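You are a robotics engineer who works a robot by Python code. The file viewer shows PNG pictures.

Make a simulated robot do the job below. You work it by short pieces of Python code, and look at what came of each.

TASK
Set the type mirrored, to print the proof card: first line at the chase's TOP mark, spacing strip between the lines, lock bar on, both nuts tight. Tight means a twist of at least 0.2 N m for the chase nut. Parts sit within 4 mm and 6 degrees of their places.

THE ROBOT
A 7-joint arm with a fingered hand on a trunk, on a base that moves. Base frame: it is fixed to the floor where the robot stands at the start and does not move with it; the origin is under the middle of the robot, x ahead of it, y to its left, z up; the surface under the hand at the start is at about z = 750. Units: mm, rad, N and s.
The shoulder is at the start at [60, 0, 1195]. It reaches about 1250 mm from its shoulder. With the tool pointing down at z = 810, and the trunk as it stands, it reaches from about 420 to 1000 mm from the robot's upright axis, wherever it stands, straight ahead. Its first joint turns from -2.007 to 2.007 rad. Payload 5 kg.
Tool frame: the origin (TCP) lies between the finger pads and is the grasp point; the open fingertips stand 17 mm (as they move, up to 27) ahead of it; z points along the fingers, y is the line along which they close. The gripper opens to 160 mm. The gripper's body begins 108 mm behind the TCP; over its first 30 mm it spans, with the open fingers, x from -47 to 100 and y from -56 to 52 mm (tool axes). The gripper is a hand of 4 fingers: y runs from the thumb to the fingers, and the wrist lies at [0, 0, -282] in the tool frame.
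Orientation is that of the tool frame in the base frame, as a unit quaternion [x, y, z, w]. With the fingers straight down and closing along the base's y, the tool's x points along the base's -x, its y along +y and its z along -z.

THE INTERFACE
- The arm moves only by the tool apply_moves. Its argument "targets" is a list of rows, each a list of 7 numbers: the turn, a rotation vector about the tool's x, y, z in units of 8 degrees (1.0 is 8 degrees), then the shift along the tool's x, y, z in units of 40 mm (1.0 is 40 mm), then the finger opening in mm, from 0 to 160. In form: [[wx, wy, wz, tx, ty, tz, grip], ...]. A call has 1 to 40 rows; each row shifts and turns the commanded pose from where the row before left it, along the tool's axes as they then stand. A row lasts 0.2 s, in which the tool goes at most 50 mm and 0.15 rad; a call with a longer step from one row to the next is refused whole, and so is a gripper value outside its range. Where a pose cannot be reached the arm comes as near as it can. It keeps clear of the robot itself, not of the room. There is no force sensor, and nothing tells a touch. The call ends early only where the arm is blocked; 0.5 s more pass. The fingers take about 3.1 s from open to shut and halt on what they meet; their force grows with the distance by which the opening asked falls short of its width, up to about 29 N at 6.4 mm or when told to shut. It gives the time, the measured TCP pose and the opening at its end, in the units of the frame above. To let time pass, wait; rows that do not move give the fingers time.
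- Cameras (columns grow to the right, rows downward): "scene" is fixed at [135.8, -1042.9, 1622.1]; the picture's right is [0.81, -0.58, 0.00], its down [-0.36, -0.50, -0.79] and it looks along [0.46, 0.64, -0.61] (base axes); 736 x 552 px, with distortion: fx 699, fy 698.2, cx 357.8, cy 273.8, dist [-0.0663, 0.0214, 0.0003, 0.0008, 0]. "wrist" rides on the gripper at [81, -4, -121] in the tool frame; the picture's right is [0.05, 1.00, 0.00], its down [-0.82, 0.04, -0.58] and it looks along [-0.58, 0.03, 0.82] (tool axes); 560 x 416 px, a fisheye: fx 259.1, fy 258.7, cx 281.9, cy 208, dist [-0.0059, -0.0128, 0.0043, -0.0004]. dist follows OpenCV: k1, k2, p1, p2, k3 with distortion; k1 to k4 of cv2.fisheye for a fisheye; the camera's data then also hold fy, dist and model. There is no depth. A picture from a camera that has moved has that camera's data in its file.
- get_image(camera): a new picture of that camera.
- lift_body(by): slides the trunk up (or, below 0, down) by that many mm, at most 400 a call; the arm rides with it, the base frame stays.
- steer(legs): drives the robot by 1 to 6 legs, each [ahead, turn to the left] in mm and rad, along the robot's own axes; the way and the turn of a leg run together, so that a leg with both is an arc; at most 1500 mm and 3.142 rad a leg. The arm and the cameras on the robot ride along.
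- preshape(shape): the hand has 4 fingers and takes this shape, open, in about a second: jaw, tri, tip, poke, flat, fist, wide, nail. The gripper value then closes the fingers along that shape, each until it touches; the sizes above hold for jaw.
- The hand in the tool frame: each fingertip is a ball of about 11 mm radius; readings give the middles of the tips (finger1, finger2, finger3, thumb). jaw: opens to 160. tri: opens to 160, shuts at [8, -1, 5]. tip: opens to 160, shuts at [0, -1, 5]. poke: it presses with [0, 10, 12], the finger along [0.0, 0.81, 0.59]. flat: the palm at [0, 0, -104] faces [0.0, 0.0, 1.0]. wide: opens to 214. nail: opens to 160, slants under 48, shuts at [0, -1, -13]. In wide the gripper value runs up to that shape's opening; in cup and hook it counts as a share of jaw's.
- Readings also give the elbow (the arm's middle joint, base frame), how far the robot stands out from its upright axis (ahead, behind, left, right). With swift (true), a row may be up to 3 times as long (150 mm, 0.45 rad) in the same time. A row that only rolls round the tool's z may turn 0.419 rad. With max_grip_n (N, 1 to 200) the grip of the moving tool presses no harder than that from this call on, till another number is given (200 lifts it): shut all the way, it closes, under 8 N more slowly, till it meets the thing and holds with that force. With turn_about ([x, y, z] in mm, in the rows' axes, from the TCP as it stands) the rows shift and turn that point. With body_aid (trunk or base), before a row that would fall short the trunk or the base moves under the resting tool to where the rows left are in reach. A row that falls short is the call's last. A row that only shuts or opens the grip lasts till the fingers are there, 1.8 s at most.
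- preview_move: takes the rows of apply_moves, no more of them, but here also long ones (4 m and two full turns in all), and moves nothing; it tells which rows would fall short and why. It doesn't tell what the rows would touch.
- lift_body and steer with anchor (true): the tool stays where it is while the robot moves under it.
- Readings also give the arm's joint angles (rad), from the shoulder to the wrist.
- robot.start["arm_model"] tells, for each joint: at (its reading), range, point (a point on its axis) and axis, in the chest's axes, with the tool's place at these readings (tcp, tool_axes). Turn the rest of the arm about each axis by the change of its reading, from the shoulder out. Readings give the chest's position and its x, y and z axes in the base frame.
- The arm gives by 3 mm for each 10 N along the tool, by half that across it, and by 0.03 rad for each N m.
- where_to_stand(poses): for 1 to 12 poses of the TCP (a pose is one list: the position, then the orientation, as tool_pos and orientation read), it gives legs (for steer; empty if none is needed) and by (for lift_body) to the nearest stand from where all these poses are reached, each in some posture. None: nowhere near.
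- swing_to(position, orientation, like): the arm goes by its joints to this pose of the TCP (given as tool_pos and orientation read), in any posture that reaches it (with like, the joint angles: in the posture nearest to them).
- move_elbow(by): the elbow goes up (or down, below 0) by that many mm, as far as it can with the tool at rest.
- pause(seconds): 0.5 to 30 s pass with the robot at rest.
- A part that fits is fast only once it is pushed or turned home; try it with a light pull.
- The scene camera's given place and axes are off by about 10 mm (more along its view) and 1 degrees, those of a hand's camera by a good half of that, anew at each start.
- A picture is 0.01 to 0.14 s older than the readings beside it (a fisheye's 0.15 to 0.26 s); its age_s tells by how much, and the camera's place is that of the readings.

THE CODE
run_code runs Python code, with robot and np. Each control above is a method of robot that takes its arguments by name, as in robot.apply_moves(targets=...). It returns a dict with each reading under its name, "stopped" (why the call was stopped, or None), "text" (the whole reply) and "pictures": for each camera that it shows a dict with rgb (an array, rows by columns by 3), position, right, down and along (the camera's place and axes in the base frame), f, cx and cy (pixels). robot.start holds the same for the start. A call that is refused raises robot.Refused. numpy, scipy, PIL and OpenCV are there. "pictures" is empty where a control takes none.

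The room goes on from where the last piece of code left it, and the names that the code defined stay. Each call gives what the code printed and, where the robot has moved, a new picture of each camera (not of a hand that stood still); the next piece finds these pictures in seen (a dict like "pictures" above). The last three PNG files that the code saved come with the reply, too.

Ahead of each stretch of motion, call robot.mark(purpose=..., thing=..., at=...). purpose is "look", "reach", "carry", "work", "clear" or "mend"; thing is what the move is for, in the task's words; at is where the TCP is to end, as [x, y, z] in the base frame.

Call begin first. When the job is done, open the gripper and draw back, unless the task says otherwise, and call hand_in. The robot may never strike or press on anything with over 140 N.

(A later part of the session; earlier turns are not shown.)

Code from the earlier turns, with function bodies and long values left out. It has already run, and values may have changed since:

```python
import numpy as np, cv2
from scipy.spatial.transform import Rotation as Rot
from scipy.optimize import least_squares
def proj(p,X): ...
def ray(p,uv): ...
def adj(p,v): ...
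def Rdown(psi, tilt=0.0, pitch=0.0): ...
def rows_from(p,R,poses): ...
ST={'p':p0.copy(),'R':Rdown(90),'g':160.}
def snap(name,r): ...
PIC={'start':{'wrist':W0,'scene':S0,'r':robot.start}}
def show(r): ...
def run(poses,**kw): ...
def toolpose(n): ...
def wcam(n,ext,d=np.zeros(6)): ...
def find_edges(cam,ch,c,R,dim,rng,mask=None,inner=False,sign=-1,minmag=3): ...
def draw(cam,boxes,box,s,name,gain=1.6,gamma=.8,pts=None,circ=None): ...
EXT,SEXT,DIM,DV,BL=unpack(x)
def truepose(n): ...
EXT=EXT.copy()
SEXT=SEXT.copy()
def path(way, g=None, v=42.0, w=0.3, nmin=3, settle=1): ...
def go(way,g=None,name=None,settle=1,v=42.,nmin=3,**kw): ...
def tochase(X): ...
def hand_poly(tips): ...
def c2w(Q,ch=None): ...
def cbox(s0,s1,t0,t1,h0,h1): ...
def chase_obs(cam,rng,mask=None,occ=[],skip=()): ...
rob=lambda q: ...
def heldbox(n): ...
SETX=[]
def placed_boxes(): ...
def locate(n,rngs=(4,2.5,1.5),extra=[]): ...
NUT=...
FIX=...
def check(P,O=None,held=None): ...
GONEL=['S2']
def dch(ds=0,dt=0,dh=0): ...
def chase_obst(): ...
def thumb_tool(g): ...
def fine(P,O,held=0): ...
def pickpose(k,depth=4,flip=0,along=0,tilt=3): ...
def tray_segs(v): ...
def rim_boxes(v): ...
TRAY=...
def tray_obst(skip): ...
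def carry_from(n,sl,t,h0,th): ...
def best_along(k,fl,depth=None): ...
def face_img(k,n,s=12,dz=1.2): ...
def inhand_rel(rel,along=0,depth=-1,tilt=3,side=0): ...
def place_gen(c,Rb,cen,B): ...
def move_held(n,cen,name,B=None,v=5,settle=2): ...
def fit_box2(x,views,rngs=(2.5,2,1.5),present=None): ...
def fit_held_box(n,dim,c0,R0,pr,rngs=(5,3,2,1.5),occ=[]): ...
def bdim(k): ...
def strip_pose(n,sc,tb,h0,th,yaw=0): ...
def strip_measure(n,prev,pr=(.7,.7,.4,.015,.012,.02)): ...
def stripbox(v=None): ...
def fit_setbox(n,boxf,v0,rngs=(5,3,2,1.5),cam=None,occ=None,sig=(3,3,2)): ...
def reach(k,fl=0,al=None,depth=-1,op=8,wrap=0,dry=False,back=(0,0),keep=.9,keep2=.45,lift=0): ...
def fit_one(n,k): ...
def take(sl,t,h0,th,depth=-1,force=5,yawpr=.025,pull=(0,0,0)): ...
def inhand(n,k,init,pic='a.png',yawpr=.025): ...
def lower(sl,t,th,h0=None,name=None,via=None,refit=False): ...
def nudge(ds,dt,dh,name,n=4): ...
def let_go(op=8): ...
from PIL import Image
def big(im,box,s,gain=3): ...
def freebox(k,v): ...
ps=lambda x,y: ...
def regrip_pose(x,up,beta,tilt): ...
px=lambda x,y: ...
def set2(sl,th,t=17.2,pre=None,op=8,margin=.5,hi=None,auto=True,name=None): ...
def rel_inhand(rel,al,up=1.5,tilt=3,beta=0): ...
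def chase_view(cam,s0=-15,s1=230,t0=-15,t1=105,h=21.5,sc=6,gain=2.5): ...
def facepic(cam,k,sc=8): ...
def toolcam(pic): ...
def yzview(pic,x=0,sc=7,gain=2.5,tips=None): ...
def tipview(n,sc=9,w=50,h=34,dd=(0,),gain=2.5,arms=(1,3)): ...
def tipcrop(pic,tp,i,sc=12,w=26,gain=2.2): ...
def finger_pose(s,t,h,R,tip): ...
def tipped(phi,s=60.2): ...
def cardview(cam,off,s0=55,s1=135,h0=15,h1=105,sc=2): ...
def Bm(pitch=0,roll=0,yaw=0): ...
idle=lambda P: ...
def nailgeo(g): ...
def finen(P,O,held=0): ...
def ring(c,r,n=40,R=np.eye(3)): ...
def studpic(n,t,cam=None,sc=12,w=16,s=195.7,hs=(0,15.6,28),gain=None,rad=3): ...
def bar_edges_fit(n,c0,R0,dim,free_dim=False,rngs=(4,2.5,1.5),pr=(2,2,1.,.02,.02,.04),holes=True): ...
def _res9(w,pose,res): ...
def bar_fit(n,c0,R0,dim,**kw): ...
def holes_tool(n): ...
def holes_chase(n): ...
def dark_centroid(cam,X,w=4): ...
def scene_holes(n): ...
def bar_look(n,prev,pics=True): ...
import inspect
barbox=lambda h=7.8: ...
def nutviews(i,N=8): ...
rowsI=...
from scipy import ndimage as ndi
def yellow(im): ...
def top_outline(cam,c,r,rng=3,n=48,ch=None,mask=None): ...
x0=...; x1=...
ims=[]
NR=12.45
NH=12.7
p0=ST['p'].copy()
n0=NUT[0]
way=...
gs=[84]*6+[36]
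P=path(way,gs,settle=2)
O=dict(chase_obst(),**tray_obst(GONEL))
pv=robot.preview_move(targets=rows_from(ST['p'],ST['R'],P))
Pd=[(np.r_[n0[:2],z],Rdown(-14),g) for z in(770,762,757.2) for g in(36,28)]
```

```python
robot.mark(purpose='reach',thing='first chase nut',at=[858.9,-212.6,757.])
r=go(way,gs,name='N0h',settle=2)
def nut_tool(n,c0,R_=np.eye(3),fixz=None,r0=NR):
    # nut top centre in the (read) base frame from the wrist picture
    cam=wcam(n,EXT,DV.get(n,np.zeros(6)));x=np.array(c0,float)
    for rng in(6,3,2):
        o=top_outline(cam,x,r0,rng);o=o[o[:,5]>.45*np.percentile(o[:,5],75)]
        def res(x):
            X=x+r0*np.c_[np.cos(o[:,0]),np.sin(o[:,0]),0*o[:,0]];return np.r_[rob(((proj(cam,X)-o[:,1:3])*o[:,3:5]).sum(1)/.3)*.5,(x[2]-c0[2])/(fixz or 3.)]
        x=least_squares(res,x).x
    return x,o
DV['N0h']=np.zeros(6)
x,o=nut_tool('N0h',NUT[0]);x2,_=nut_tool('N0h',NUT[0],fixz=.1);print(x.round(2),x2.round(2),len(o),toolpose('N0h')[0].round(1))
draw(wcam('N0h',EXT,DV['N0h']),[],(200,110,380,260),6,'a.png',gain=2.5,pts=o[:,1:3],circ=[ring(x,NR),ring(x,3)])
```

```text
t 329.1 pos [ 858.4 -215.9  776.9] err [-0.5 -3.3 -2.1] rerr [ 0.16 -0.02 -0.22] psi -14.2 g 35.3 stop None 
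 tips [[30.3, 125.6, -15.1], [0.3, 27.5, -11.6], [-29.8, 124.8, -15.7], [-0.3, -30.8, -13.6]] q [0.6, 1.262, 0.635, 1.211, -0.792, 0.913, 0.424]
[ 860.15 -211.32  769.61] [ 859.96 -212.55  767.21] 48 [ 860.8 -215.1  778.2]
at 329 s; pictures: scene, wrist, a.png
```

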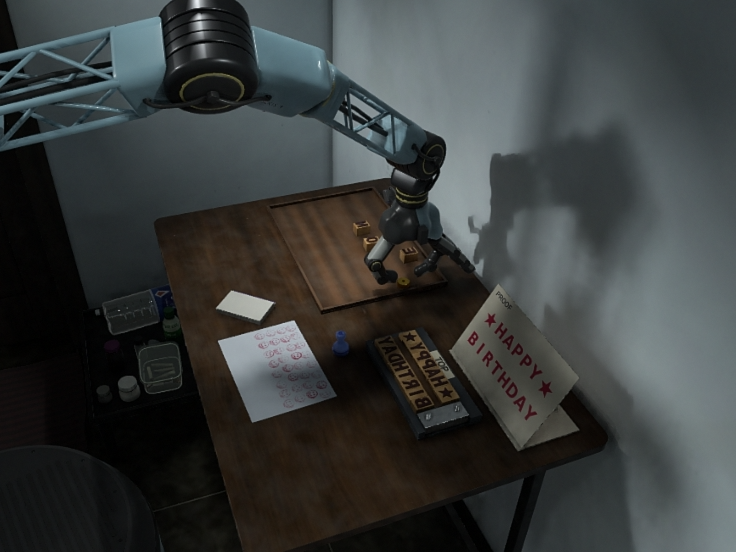

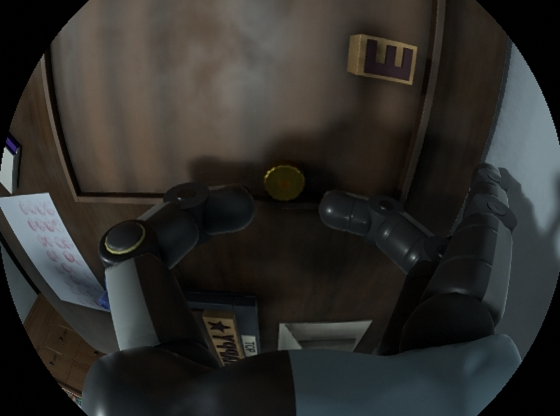

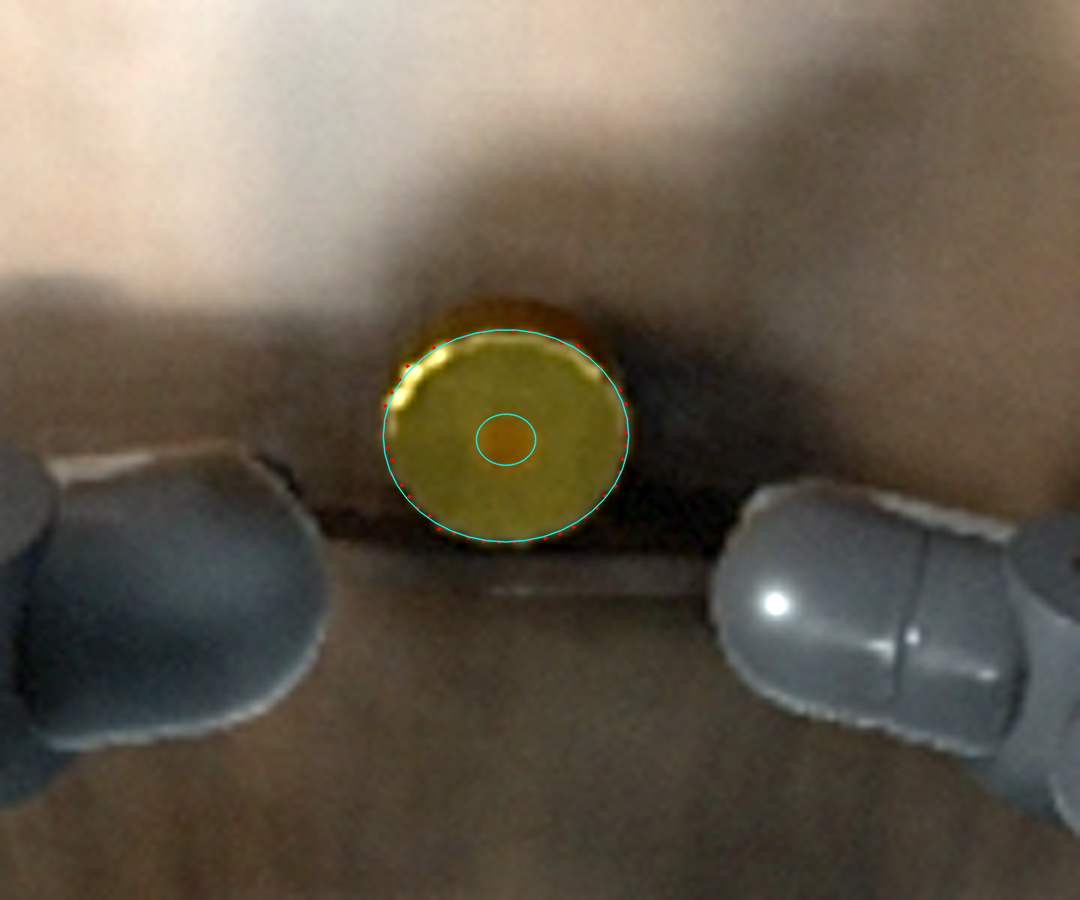

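```python
pt,Rt=toolpose('N0h');d=np.r_[x2[:2]-pt[:2],757.4-pt[2]];print(d)
go([(ST['p']+d*[1,1,.4],-14,0,0),(ST['p']+d,-14,0,0)],33,name='N0g',v=8,settle=2)
DV['N0g']=np.zeros(6)
x,o=nut_tool('N0g',NUT[0]);x2,_=nut_tool('N0g',NUT[0],fixz=.1);pt,Rt=toolpose('N0g');print(x.round(2),x2.round(2),len(o),pt.round(1),(Rt.T@(x2-pt)).round(1),(Rt.T@(x-pt)).round(1))
draw(wcam('N0g',EXT,DV['N0g']),[],(200,120,380,270),6,'a.png',gain=2.5,pts=o[:,1:3],circ=[ring(x,NR),ring(x,3)])
draw(adj(PIC['N0g']['scene'],SEXT),[],(365,250,455,310),12,'c.png',gain=3,circ=[ring(NUT[0],NR)])
```

```text
[ -0.81560504   2.545391   -20.79266097]
t 330.8 pos [ 857.5 -211.6  756. ] err [-0.6 -1.5 -2.2] rerr [ 0.16 -0.02 -0.22] psi -14.2 g 32.6 stop None 
 tips [[30.0, 122.4, -12.5], [-0.2, 27.5, -10.6], [-30.0, 122.5, -12.7], [0.2, -29.6, -14.2]] q [0.588, 1.285, 0.62, 1.203, -0.798, 0.89, 0.429]
[ 858.69 -209.67  769.74] [ 858.47 -211.26  767.22] 48 [ 859.1 -210.4  758.3] [-0.9 -0.4 -8.9] [  0.7  -0.6 -11.4]
at 331 s; pictures: scene, wrist, a.png, c.png
```

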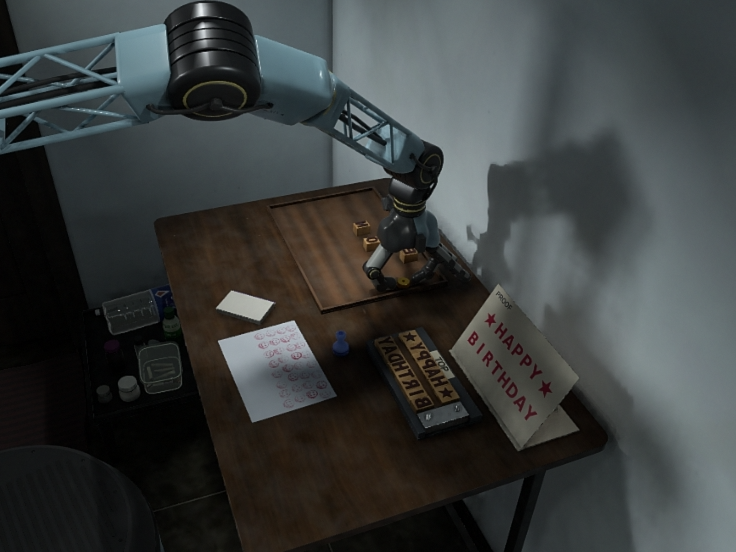

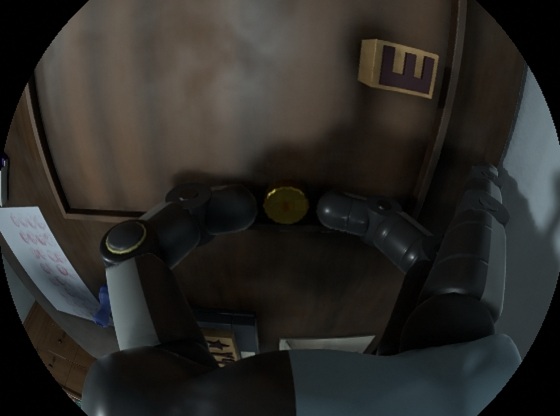

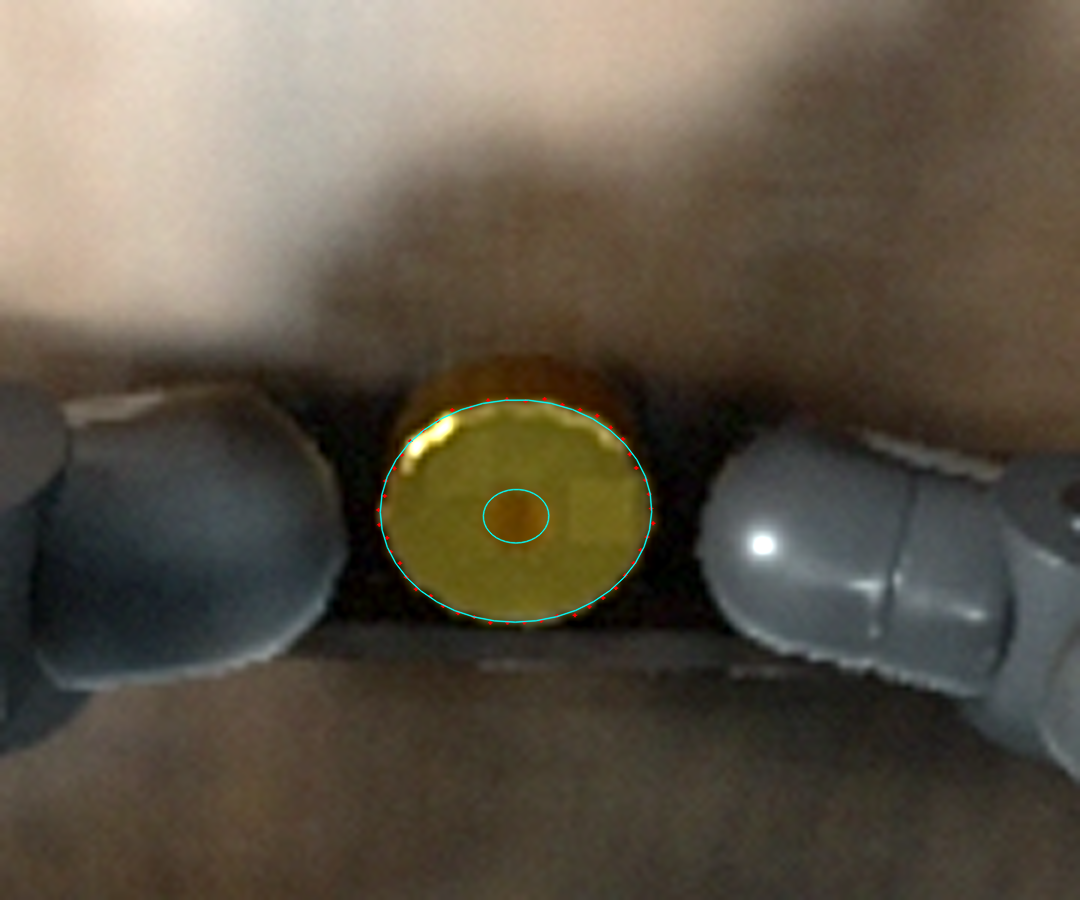

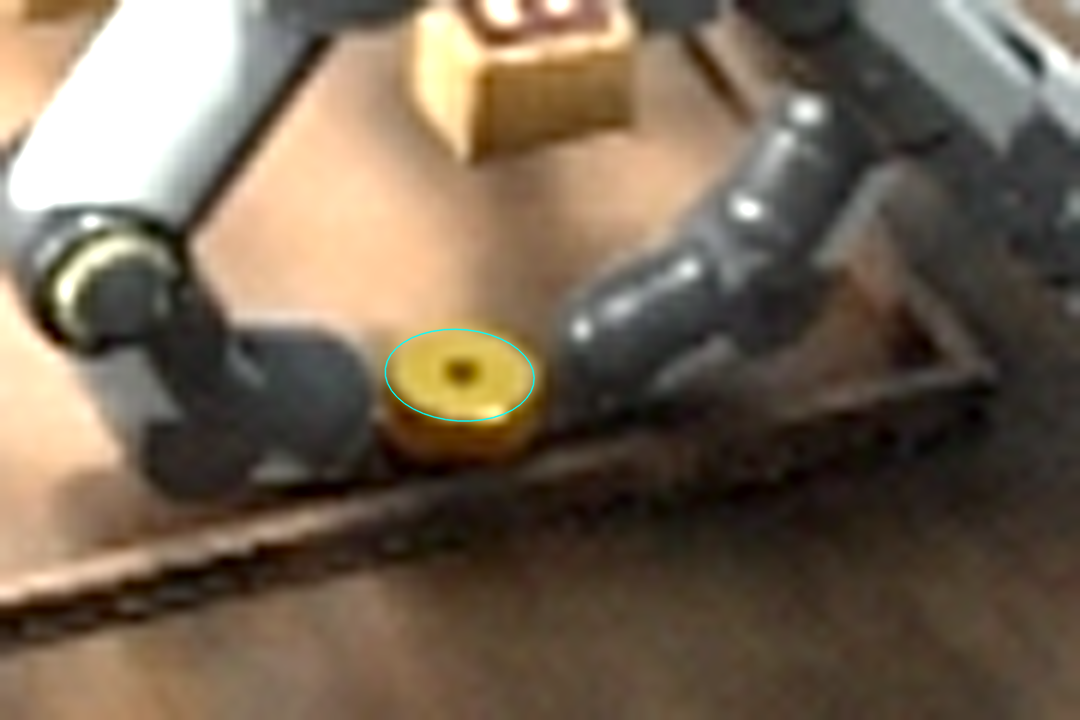

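```python
q=ST['p']+[0,-.2,-1.3];R=ST['R']
r=run([(q,R,33),(q,R,0),(q,R,0)],max_grip_n=6);show(r);snap('N0c',r)
robot.mark(purpose='carry',thing='first chase nut',at=c2w([195.7,14.3,30]).round(0).tolist())
r=run([(q+[0,0,z],R,0) for z in(2,6,13,21,27,30,30)]);show(r);snap('N0l',r)
def nut_inhand(n,c0=(0,0,-10.),r0=12.65,sz=1.5,pic=True):
    p,R=toolpose(n);DV.setdefault(n,np.zeros(6));cam=wcam(n,EXT,np.zeros(6));x=np.r_[c0,0,0]
    def pts(x,a,r=r0,dz=0): return p+(x[:3]+np.c_[r*np.cos(a),r*np.sin(a),0*a+dz]@Rot.from_rotvec([x[3],x[4],0]).as_matrix().T)@R.T
    ch=yellow(cam['rgb']);a=np.linspace(0,2*np.pi,60,endpoint=False)
    for rng in(4,2.5,1.5):
        uv=proj(cam,pts(x,a));uc=uv.mean(0);T=np.roll(uv,-1,0)-np.roll(uv,1,0);N=np.c_[T[:,1],-T[:,0]];N/=np.linalg.norm(N,axis=1)[:,None];N*=np.sign(((uv-uc)*N).sum(1))[:,None]
        s=np.arange(-rng-1.5,rng+1.51,.1);o=[]
        for i in range(len(a)):
            q=uv[i]+s[:,None]*N[i];v=ndi.map_coordinates(ch,[q[:,1],q[:,0]],order=1);g=-ndi.gaussian_filter1d(v,6,order=1);j=np.argmax(g[15:-15])+15;o.append((a[i],*q[j],*N[i],g[j]))
        o=np.array(o);o=o[(o[:,5]>.4*np.percentile(o[:,5],75))&(abs(np.cos(o[:,0]))>.45)]
        x=least_squares(lambda x:np.r_[rob(((proj(cam,pts(x,o[:,0]))-o[:,1:3])*o[:,3:5]).sum(1)/.3)*.5,(x[2]-c0[2])/sz,x[3:]/.04],x).x
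    aa=np.linspace(0,2*np.pi,40)
    if pic: draw(cam,[],(225,150,345,250),9,'a.png',gain=3,pts=o[:,1:3],circ=[pts(x,aa),pts(x,aa,3),pts(x,aa,r0,9.3)])
    return x
x=nut_inhand('N0l');print(x[:3].round(2),np.degrees(x[3:]).round(1))
draw(adj(PIC['N0l']['scene'],SEXT),[],(365,240,455,300),12,'c.png',gain=3)
```

```text
t 332.3 pos [ 859.  -212.1  754.6] err [ 0.9 -1.8 -2.3] rerr [ 0.07 -0.09 -0.22] psi -14.2 g 21.1 stop None 
 tips [[30.0, 109.8, -3.8], [0.2, 18.4, -12.7], [-30.0, 112.5, -3.6], [0.7, -24.3, -14.7]] q [0.588, 1.286, 0.62, 1.203, -0.798, 0.888, 0.429]
t 333.9 pos [ 857.6 -211.3  784. ] err [-0.5 -1.  -2.9] rerr [ 0.07 -0.09 -0.22] psi -14.2 g 18.3 stop None 
 tips [[30.4, 97.4, 3.8], [-0.2, 19.3, -13.0], [-30.3, 94.6, 5.2], [-0.2, -24.3, -13.2]] q [0.6, 1.244, 0.641, 1.225, -0.792, 0.918, 0.433]
[ -0.68  -1.35 -10.2 ] [-1.6 -0.4]
at 334 s; pictures: scene, wrist, a.png, c.png
```

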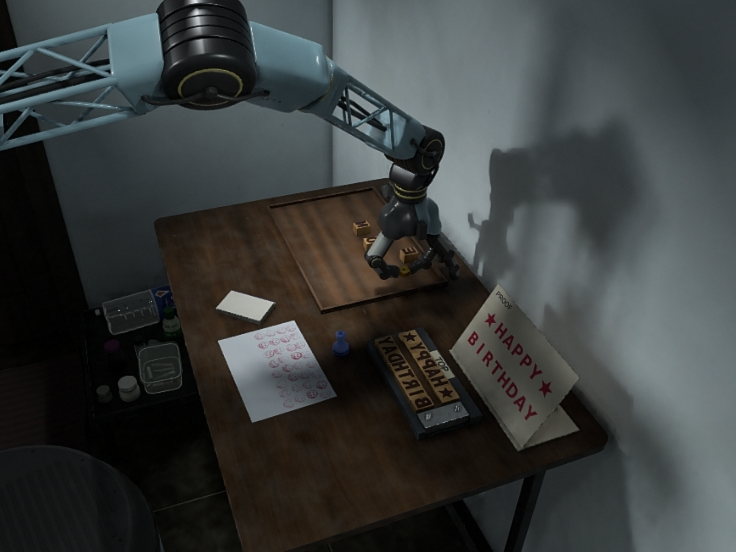

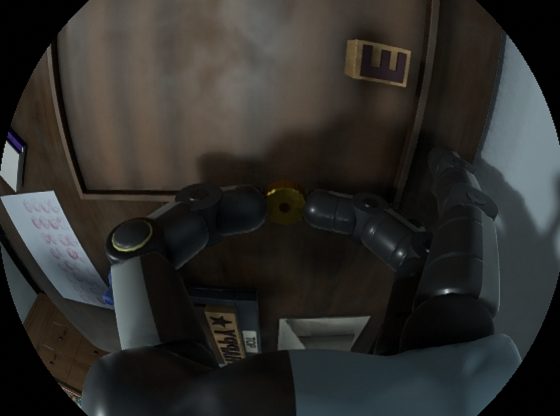

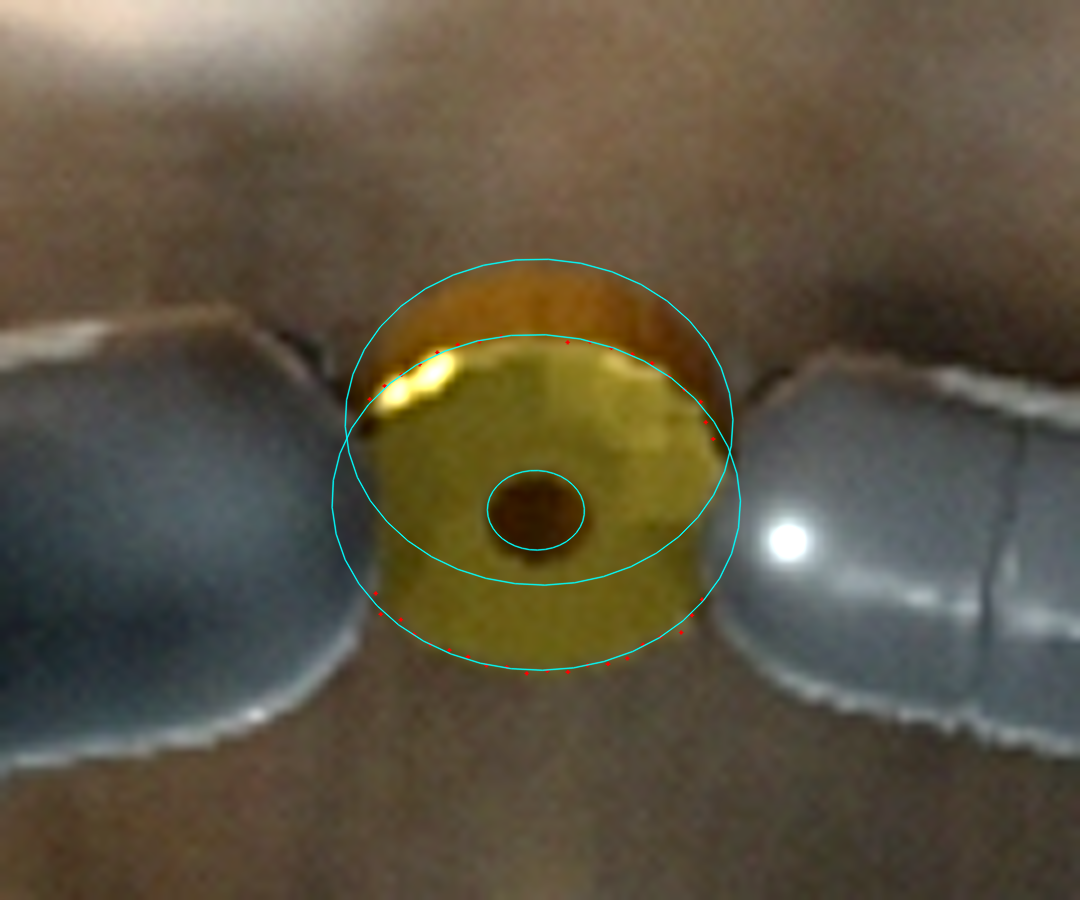

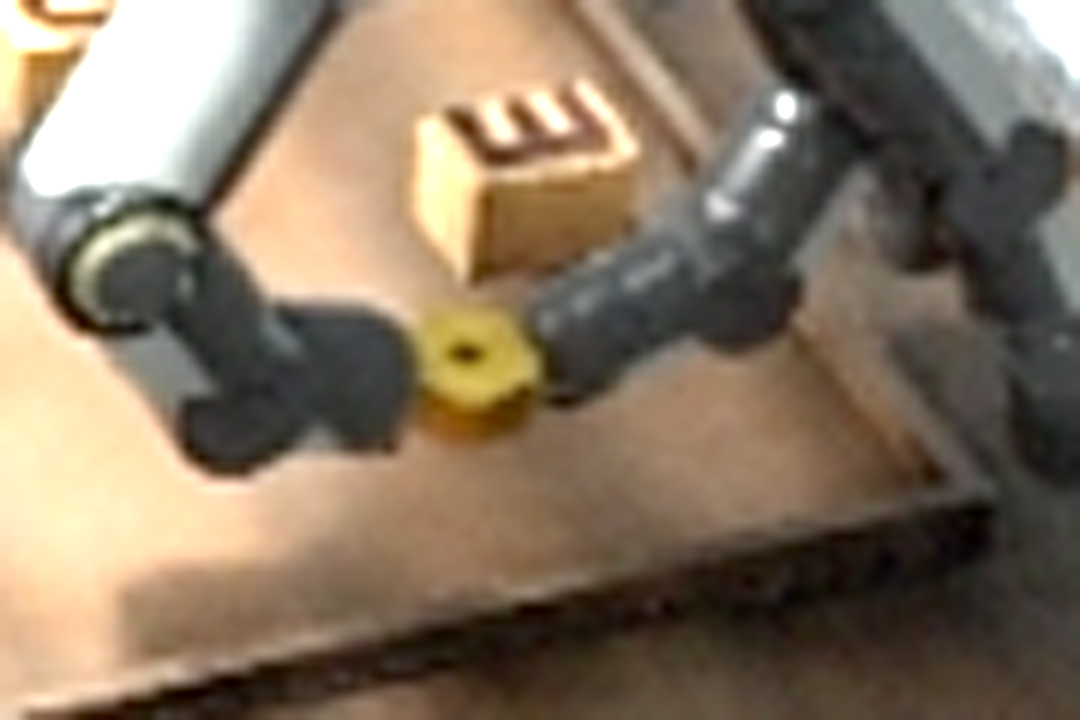

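```python
GONEL.append('nut0') if 'nut0' not in GONEL else None
NI=np.array([-.9,-1.25,-10.2]);SB=np.array([195.7,14.3]);STP=np.array([195.7,66.3])
def tcp_for(stud,htop,psi,ni=None,tilt=0,pitch=0):
    ni=NI if ni is None else ni;return c2w([*stud,htop])-Rdown(psi,tilt,pitch)@ni
print(tochase(ST['p']))
bias=np.array([-1.5,-1.0,1.0])
way=[(c2w([-105,92,56]),-20,0,0),(c2w([10,28,72]),-38,0,0),(c2w([140,12,68]),-48,0,0),(tcp_for(SB,28+NH+20,-50)+bias,-50,0,0),(tcp_for(SB,28+NH+9,-50)+bias,-50,0,0)]
P=path(way,0,v=36,settle=2);print(len(P))
O=dict(chase_obst(),**tray_obst(GONEL));O.pop('nut0',None)
print(check(P,O,18),finen(P,O,18))
for ps in(-14,-30,-40,-50,-60):
    Pq=[(tcp_for(SB,h,ps),Rdown(ps),g) for h in(41,29) for g in(18,36)];print(ps,check(Pq),finen(Pq,FIX))
pv=robot.preview_move(targets=rows_from(ST['p'],ST['R'],P));print(pv['text'][:300])
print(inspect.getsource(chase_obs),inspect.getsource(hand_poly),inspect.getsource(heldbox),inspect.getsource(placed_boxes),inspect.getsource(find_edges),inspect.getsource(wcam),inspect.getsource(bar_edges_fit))
```

```text
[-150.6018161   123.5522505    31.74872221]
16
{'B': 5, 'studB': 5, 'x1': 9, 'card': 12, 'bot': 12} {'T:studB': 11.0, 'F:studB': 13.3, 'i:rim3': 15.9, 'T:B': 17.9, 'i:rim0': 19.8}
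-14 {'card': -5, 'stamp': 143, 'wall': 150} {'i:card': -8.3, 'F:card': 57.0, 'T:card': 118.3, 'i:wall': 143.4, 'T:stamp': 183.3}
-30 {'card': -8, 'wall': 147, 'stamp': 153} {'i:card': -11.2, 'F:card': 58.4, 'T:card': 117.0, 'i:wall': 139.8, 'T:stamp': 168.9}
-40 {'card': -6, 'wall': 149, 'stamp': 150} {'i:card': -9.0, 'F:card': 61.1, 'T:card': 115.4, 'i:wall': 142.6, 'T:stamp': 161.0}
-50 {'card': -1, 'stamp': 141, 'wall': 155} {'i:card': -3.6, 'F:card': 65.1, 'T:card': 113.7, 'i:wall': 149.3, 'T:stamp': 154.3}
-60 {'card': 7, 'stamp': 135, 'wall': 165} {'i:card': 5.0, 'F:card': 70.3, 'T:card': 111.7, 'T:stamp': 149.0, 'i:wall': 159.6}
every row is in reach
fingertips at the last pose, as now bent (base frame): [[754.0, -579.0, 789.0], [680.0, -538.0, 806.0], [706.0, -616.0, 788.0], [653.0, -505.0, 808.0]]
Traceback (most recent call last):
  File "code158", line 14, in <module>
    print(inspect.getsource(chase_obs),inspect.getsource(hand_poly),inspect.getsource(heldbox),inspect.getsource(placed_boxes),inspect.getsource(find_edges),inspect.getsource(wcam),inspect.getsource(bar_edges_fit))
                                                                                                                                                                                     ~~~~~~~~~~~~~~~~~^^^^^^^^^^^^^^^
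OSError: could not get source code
at 334 s; pictures: scene, wrist
```

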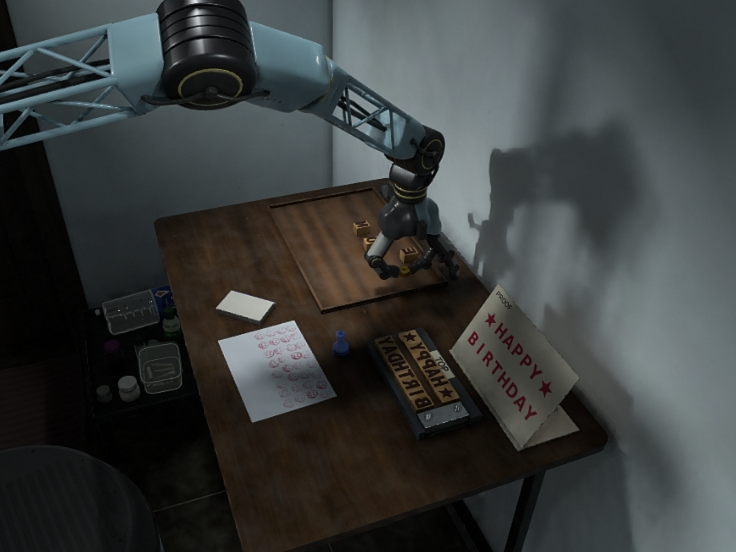

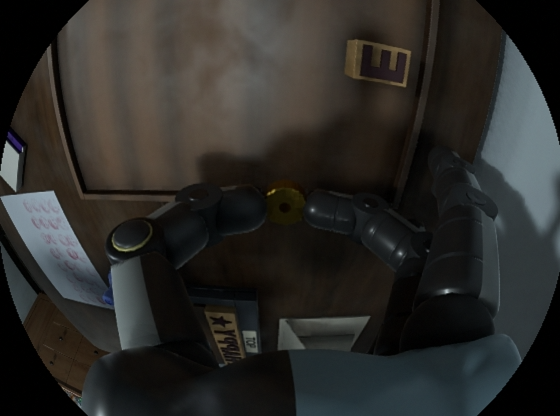

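```python
PS0=-58
way=[(c2w([-105,92,56]),-22,0,0),(c2w([10,28,72]),-42,0,0),(c2w([140,12,68]),-55,0,0),(tcp_for(SB,28+NH+20,PS0)+bias,PS0,0,0),(tcp_for(SB,28+NH+9,PS0)+bias,PS0,0,0)]
P=path(way,0,v=36,settle=2);c1,c2=check(P,O,18),finen(P,O,18);print(c1,c2)
assert min(c2.values())>8 and check(P,None,18)['card']>10
r=go(way,0,name='N0p',v=36,settle=3)
ob=locate('N0p');print(DV['N0p'].round(3))
x=nut_inhand('N0p',pic=False);print(x[:3].round(2),np.degrees(x[3:]).round(1))
pt,Rt=truepose('N0p');nt=pt+Rt@x[:3];print('nut top',tochase(nt).round(2))
cir=[ring(c2w([195.7,t,h]),3) for t in(14.3,66.3) for h in(28,15.6)]+[ring(nt,12.65),ring(nt,3)]
draw(wcam('N0p',EXT,DV['N0p']),[barbox()],(150,110,400,330),5,'a.png',gain=3,pts=ob[2],circ=cir)
draw(adj(PIC['N0p']['scene'],SEXT),[barbox()],(390,365,490,445),11,'c.png',gain=3,circ=cir)
```

```text
{'B': 3, 'studB': 4, 'x1': 8, 'bot': 12, 'rim0': 17} {'T:studB': 10.7, 'F:studB': 13.5, 'i:rim3': 16.0, 'T:B': 17.5, 'i:rim0': 20.0}
t 337.4 pos [ 668.4 -525.7  792.9] err [-0.9 -3.6 -2.8] rerr [ 0.11  0.03 -0.09] psi -58.1 g 18.3 stop None 
 tips [[28.9, 94.8, 4.1], [-0.2, 19.3, -13.0], [-30.3, 94.6, 5.2], [-0.2, -24.3, -13.2]] q [1.004, 1.157, 0.504, 1.316, -0.639, 0.833, 0.693]
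[ 0.282  0.23  -0.691  0.    -0.     0.   ]
[-1.32 -1.03 -9.38] [-0.8 -0.9]
nut top [199.91  15.8   48.72]
at 337 s; pictures: scene, wrist, a.png, c.png
```

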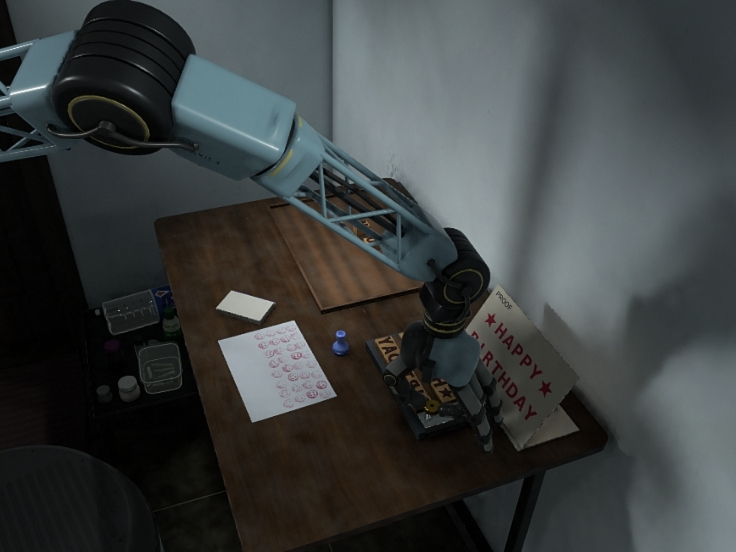

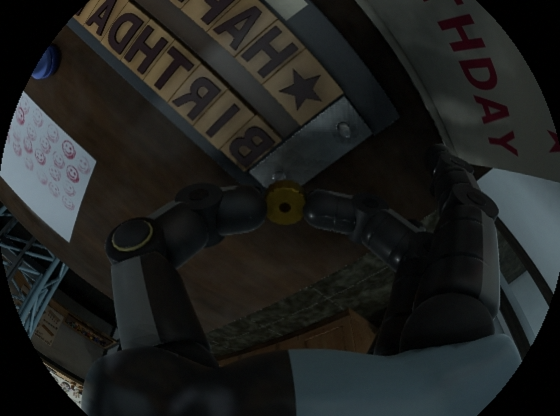

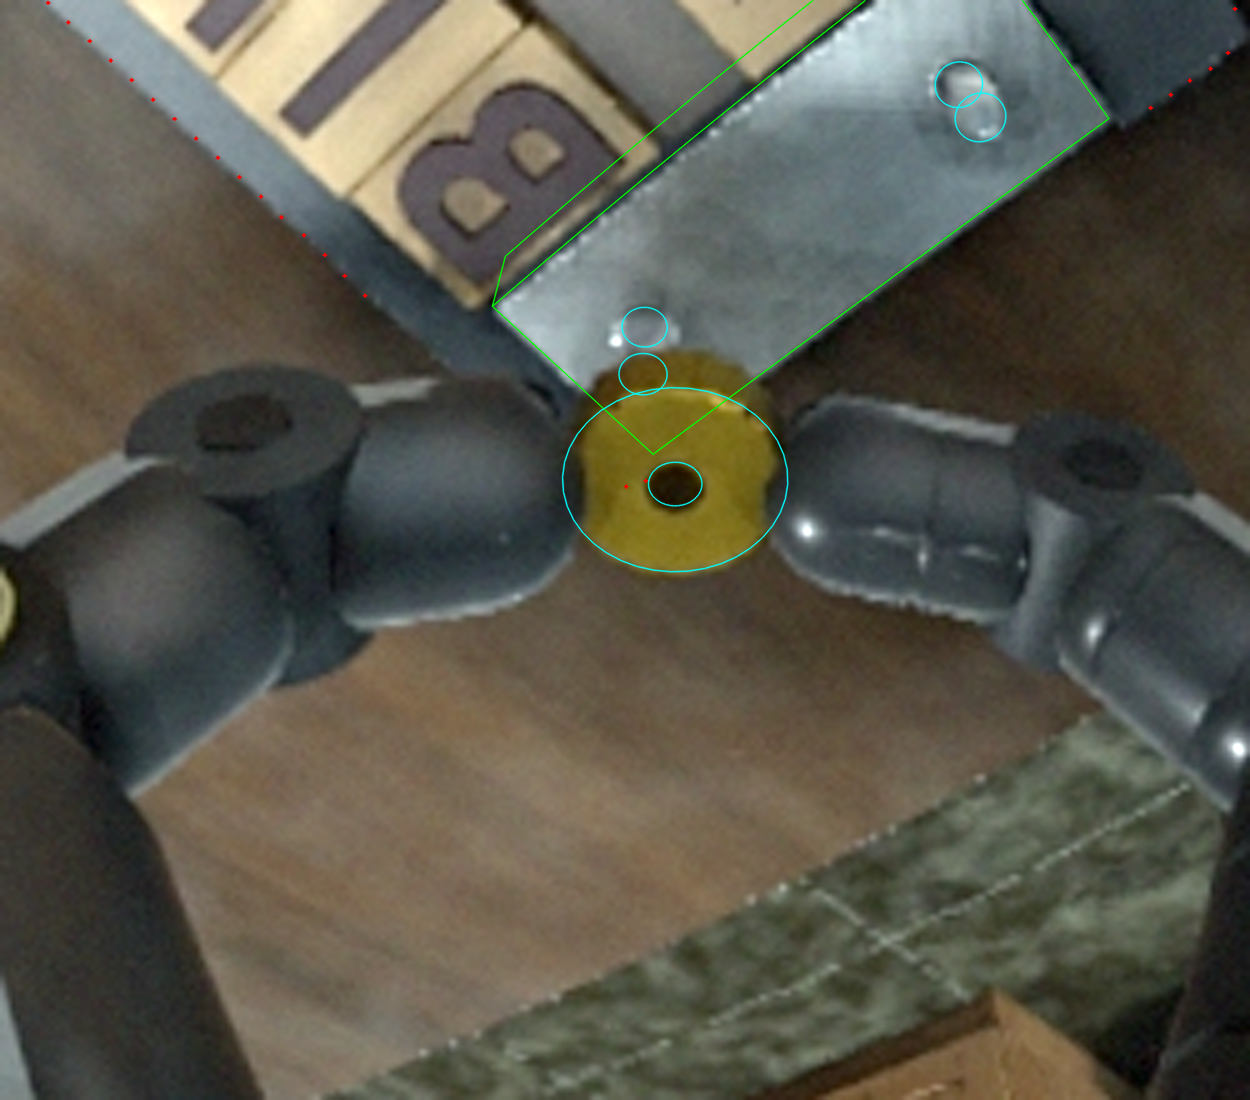

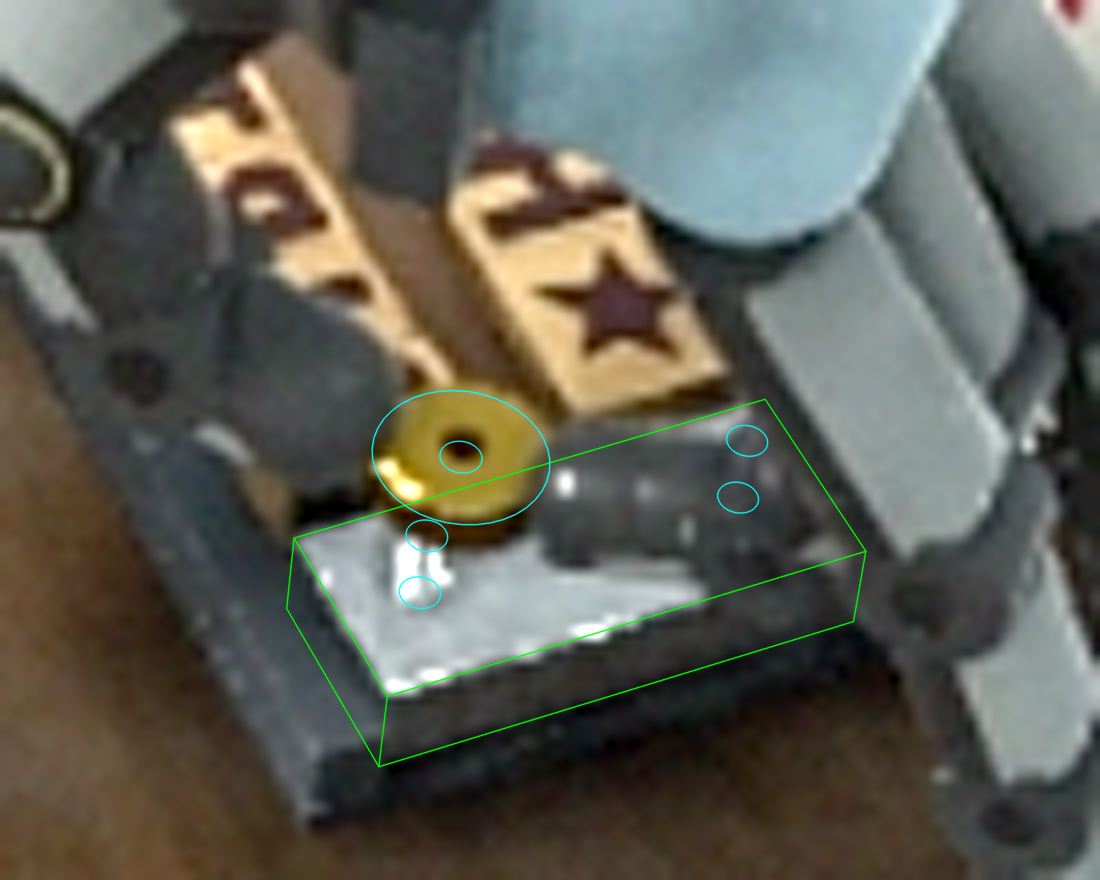

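```python
def hole_px(cam,X,rad_mm=5.2):
    uv=proj(cam,X[None])[0];ch=cam['rgb'].astype(float)[...,:2].mean(2)
    for it in range(4):
        d=ray(cam,uv)[0];C=np.array(cam['position']);Xc=C+d*(X[2]-C[2])/d[2]
        g=np.arange(-rad_mm,rad_mm+.01,.2);gx,gy=np.meshgrid(g,g);m=gx**2+gy**2<rad_mm**2;Q=Xc+np.c_[gx[m],gy[m],0*gx[m]];U=proj(cam,Q)
        v=ndi.map_coordinates(ch,[U[:,1],U[:,0]],order=1);bg=np.percentile(v,72);w=np.clip(bg-v-.25*(bg-v.min()),0,None);uv=(U*w[:,None]).sum(0)/w.sum()
    return uv
def nut_tri(n,X0,pic=True):
    cw,cs=wcam(n,EXT,DV[n]),adj(PIC[n]['scene'],SEXT);uw,us=hole_px(cw,X0),hole_px(cs,X0)
    oo=least_squares(lambda X:np.r_[(proj(cw,X[None])[0]-uw)/.4,(proj(cs,X[None])[0]-us)/.3],X0);X=oo.x
    if pic:
        cir=[ring(c2w([195.7,t,h]),3) for t in(14.3,66.3) for h in(28,15.6)]+[ring(X,12.65),ring(X,3)]
        draw(cw,[barbox()],(195,120,375,270),6,'a.png',gain=3,circ=cir)
        draw(cs,[barbox()],(400,380,480,445),13,'c.png',gain=3,circ=cir)
    return X,oo.fun
X,f=nut_tri('N0p',nt,False);print(tochase(X).round(2),f.round(2),(Rt.T@(X-pt)).round(2))
e=np.r_[SB,28+NH+2]-tochase(X);print(e)
go([(ST['p']+dch(*(e*[1,1,.35])),PS0,0,0),(ST['p']+dch(*e),PS0,0,0)],0,name='N0q',v=5,settle=3)
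def nut_look(n,pic=True):
    ob=locate(n);pt,Rt=truepose(n);x=nut_inhand(n,pic=False);X,f=nut_tri(n,pt+Rt@x[:3],pic)
    print('DV',DV[n][:3].round(1),'tcp',tochase(pt).round(1),'inhand fit',x[:3].round(1),np.degrees(x[3:]).round(1),'-> ',tochase(pt+Rt@x[:3]).round(2),'\n tri',tochase(X).round(2),f.round(1),'tool',(Rt.T@(X-pt)).round(2));return X
X=nut_look('N0q')
```

```text
[199.37  16.19  50.43] [ 0.06 -0.01 -0.12 -0.03] [ -0.66  -1.14 -11.09]
[-3.66958517 -1.88873116 -7.7256638 ]
t 339.1 pos [ 667.  -520.4  785.7] err [-1.3 -2.4 -2.2] rerr [ 0.11  0.03 -0.09] psi -58.1 g 18.3 stop None 
 tips [[28.9, 94.8, 4.1], [-0.2, 19.3, -13.0], [-30.3, 94.6, 5.2], [-0.2, -24.3, -13.2]] q [0.998, 1.161, 0.496, 1.326, -0.641, 0.817, 0.702]
DV [-0.1 -0.9  0.7] tcp [195.2  14.6  31.1] inhand fit [-1.2 -1.  -9.5] [-0.5 -1. ] ->  [195.4   12.99  40.6 ] 
 tri [194.96  13.4   42.19] [ 0.6 -0.1 -1.3 -0.3] tool [ -0.63  -1.06 -11.13]
at 339 s; pictures: scene, wrist, a.png, c.png
```

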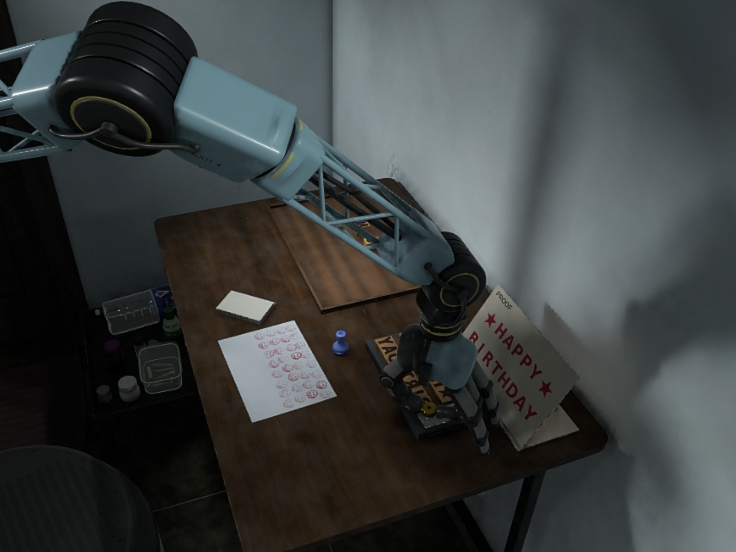

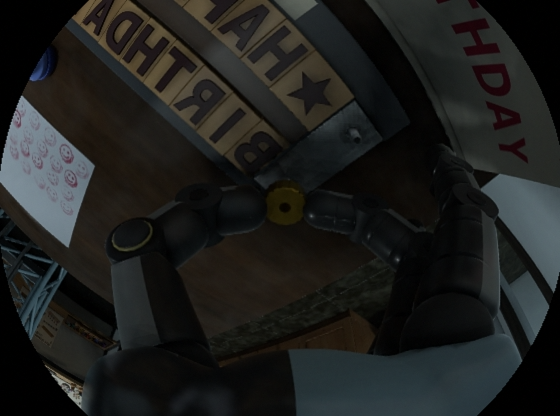

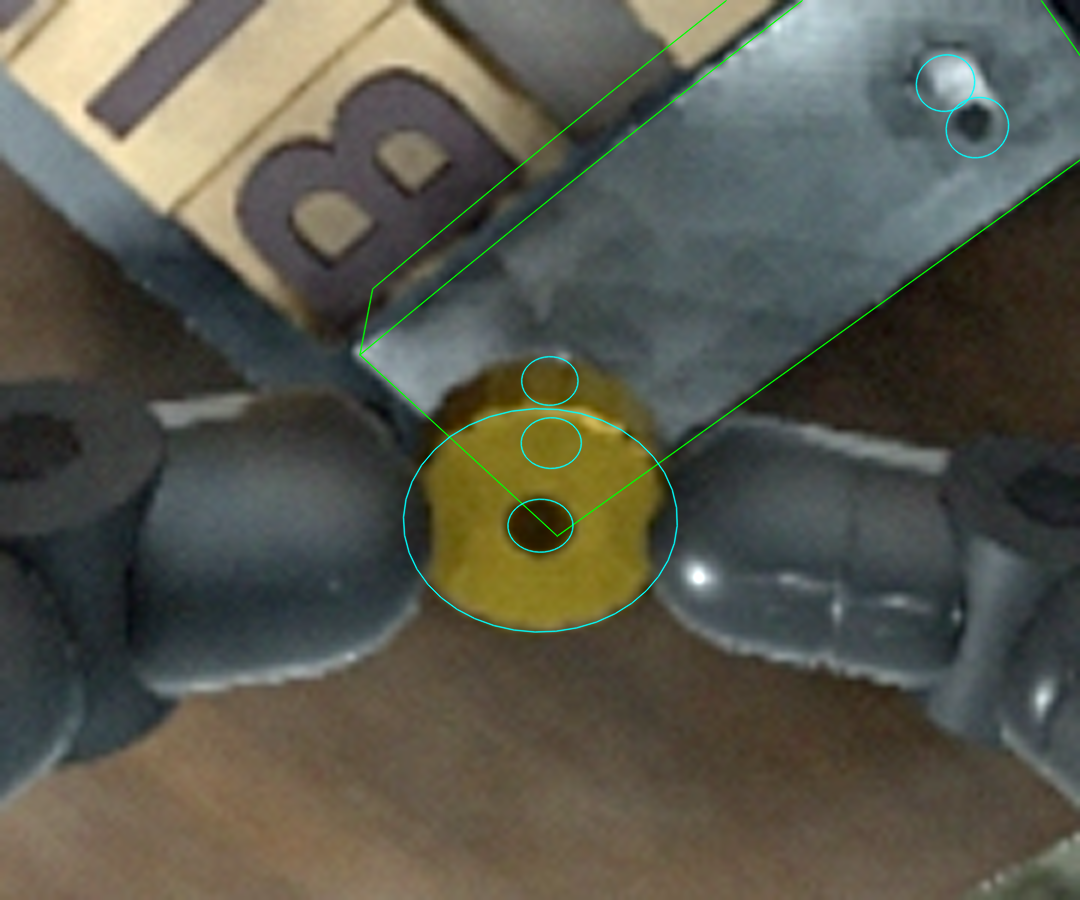

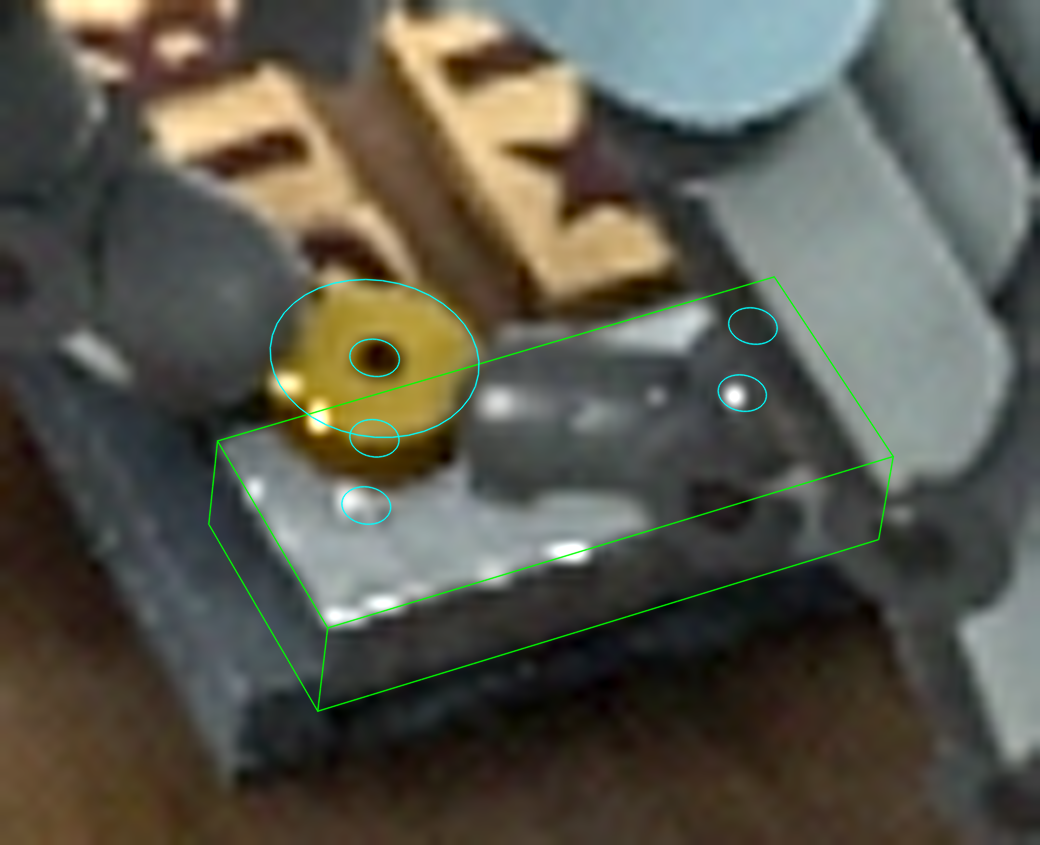

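```python
go([(ST['p']+dch(.5,.8,-.8),PS0,0,0),(ST['p']+dch(.5,.8,-4),PS0,0,0)],0,name='N0r',v=2.5,settle=3)
X=nut_look('N0r')
```

```text
t 340.8 pos [ 666.9 -520.3  781. ] err [-2.1 -1.6 -2.9] rerr [ 0.11  0.03 -0.09] psi -58.1 g 18.3 stop None 
 tips [[28.9, 94.8, 4.1], [-0.2, 19.3, -13.0], [-30.3, 94.6, 5.2], [-0.2, -24.3, -13.2]] q [0.997, 1.168, 0.494, 1.319, -0.641, 0.815, 0.7]
DV [ 0.9 -0.7 -0.7] tcp [196.5  15.8  27.3] inhand fit [-1.3 -1.1 -9.4] [ 0.3 -0.6] ->  [196.67  14.03  36.67] 
 tri [195.94  14.58  38.53] [-0.   0.   0.1  0. ] tool [ -0.43  -1.25 -11.25]
at 341 s; pictures: scene, wrist, a.png, c.png
```

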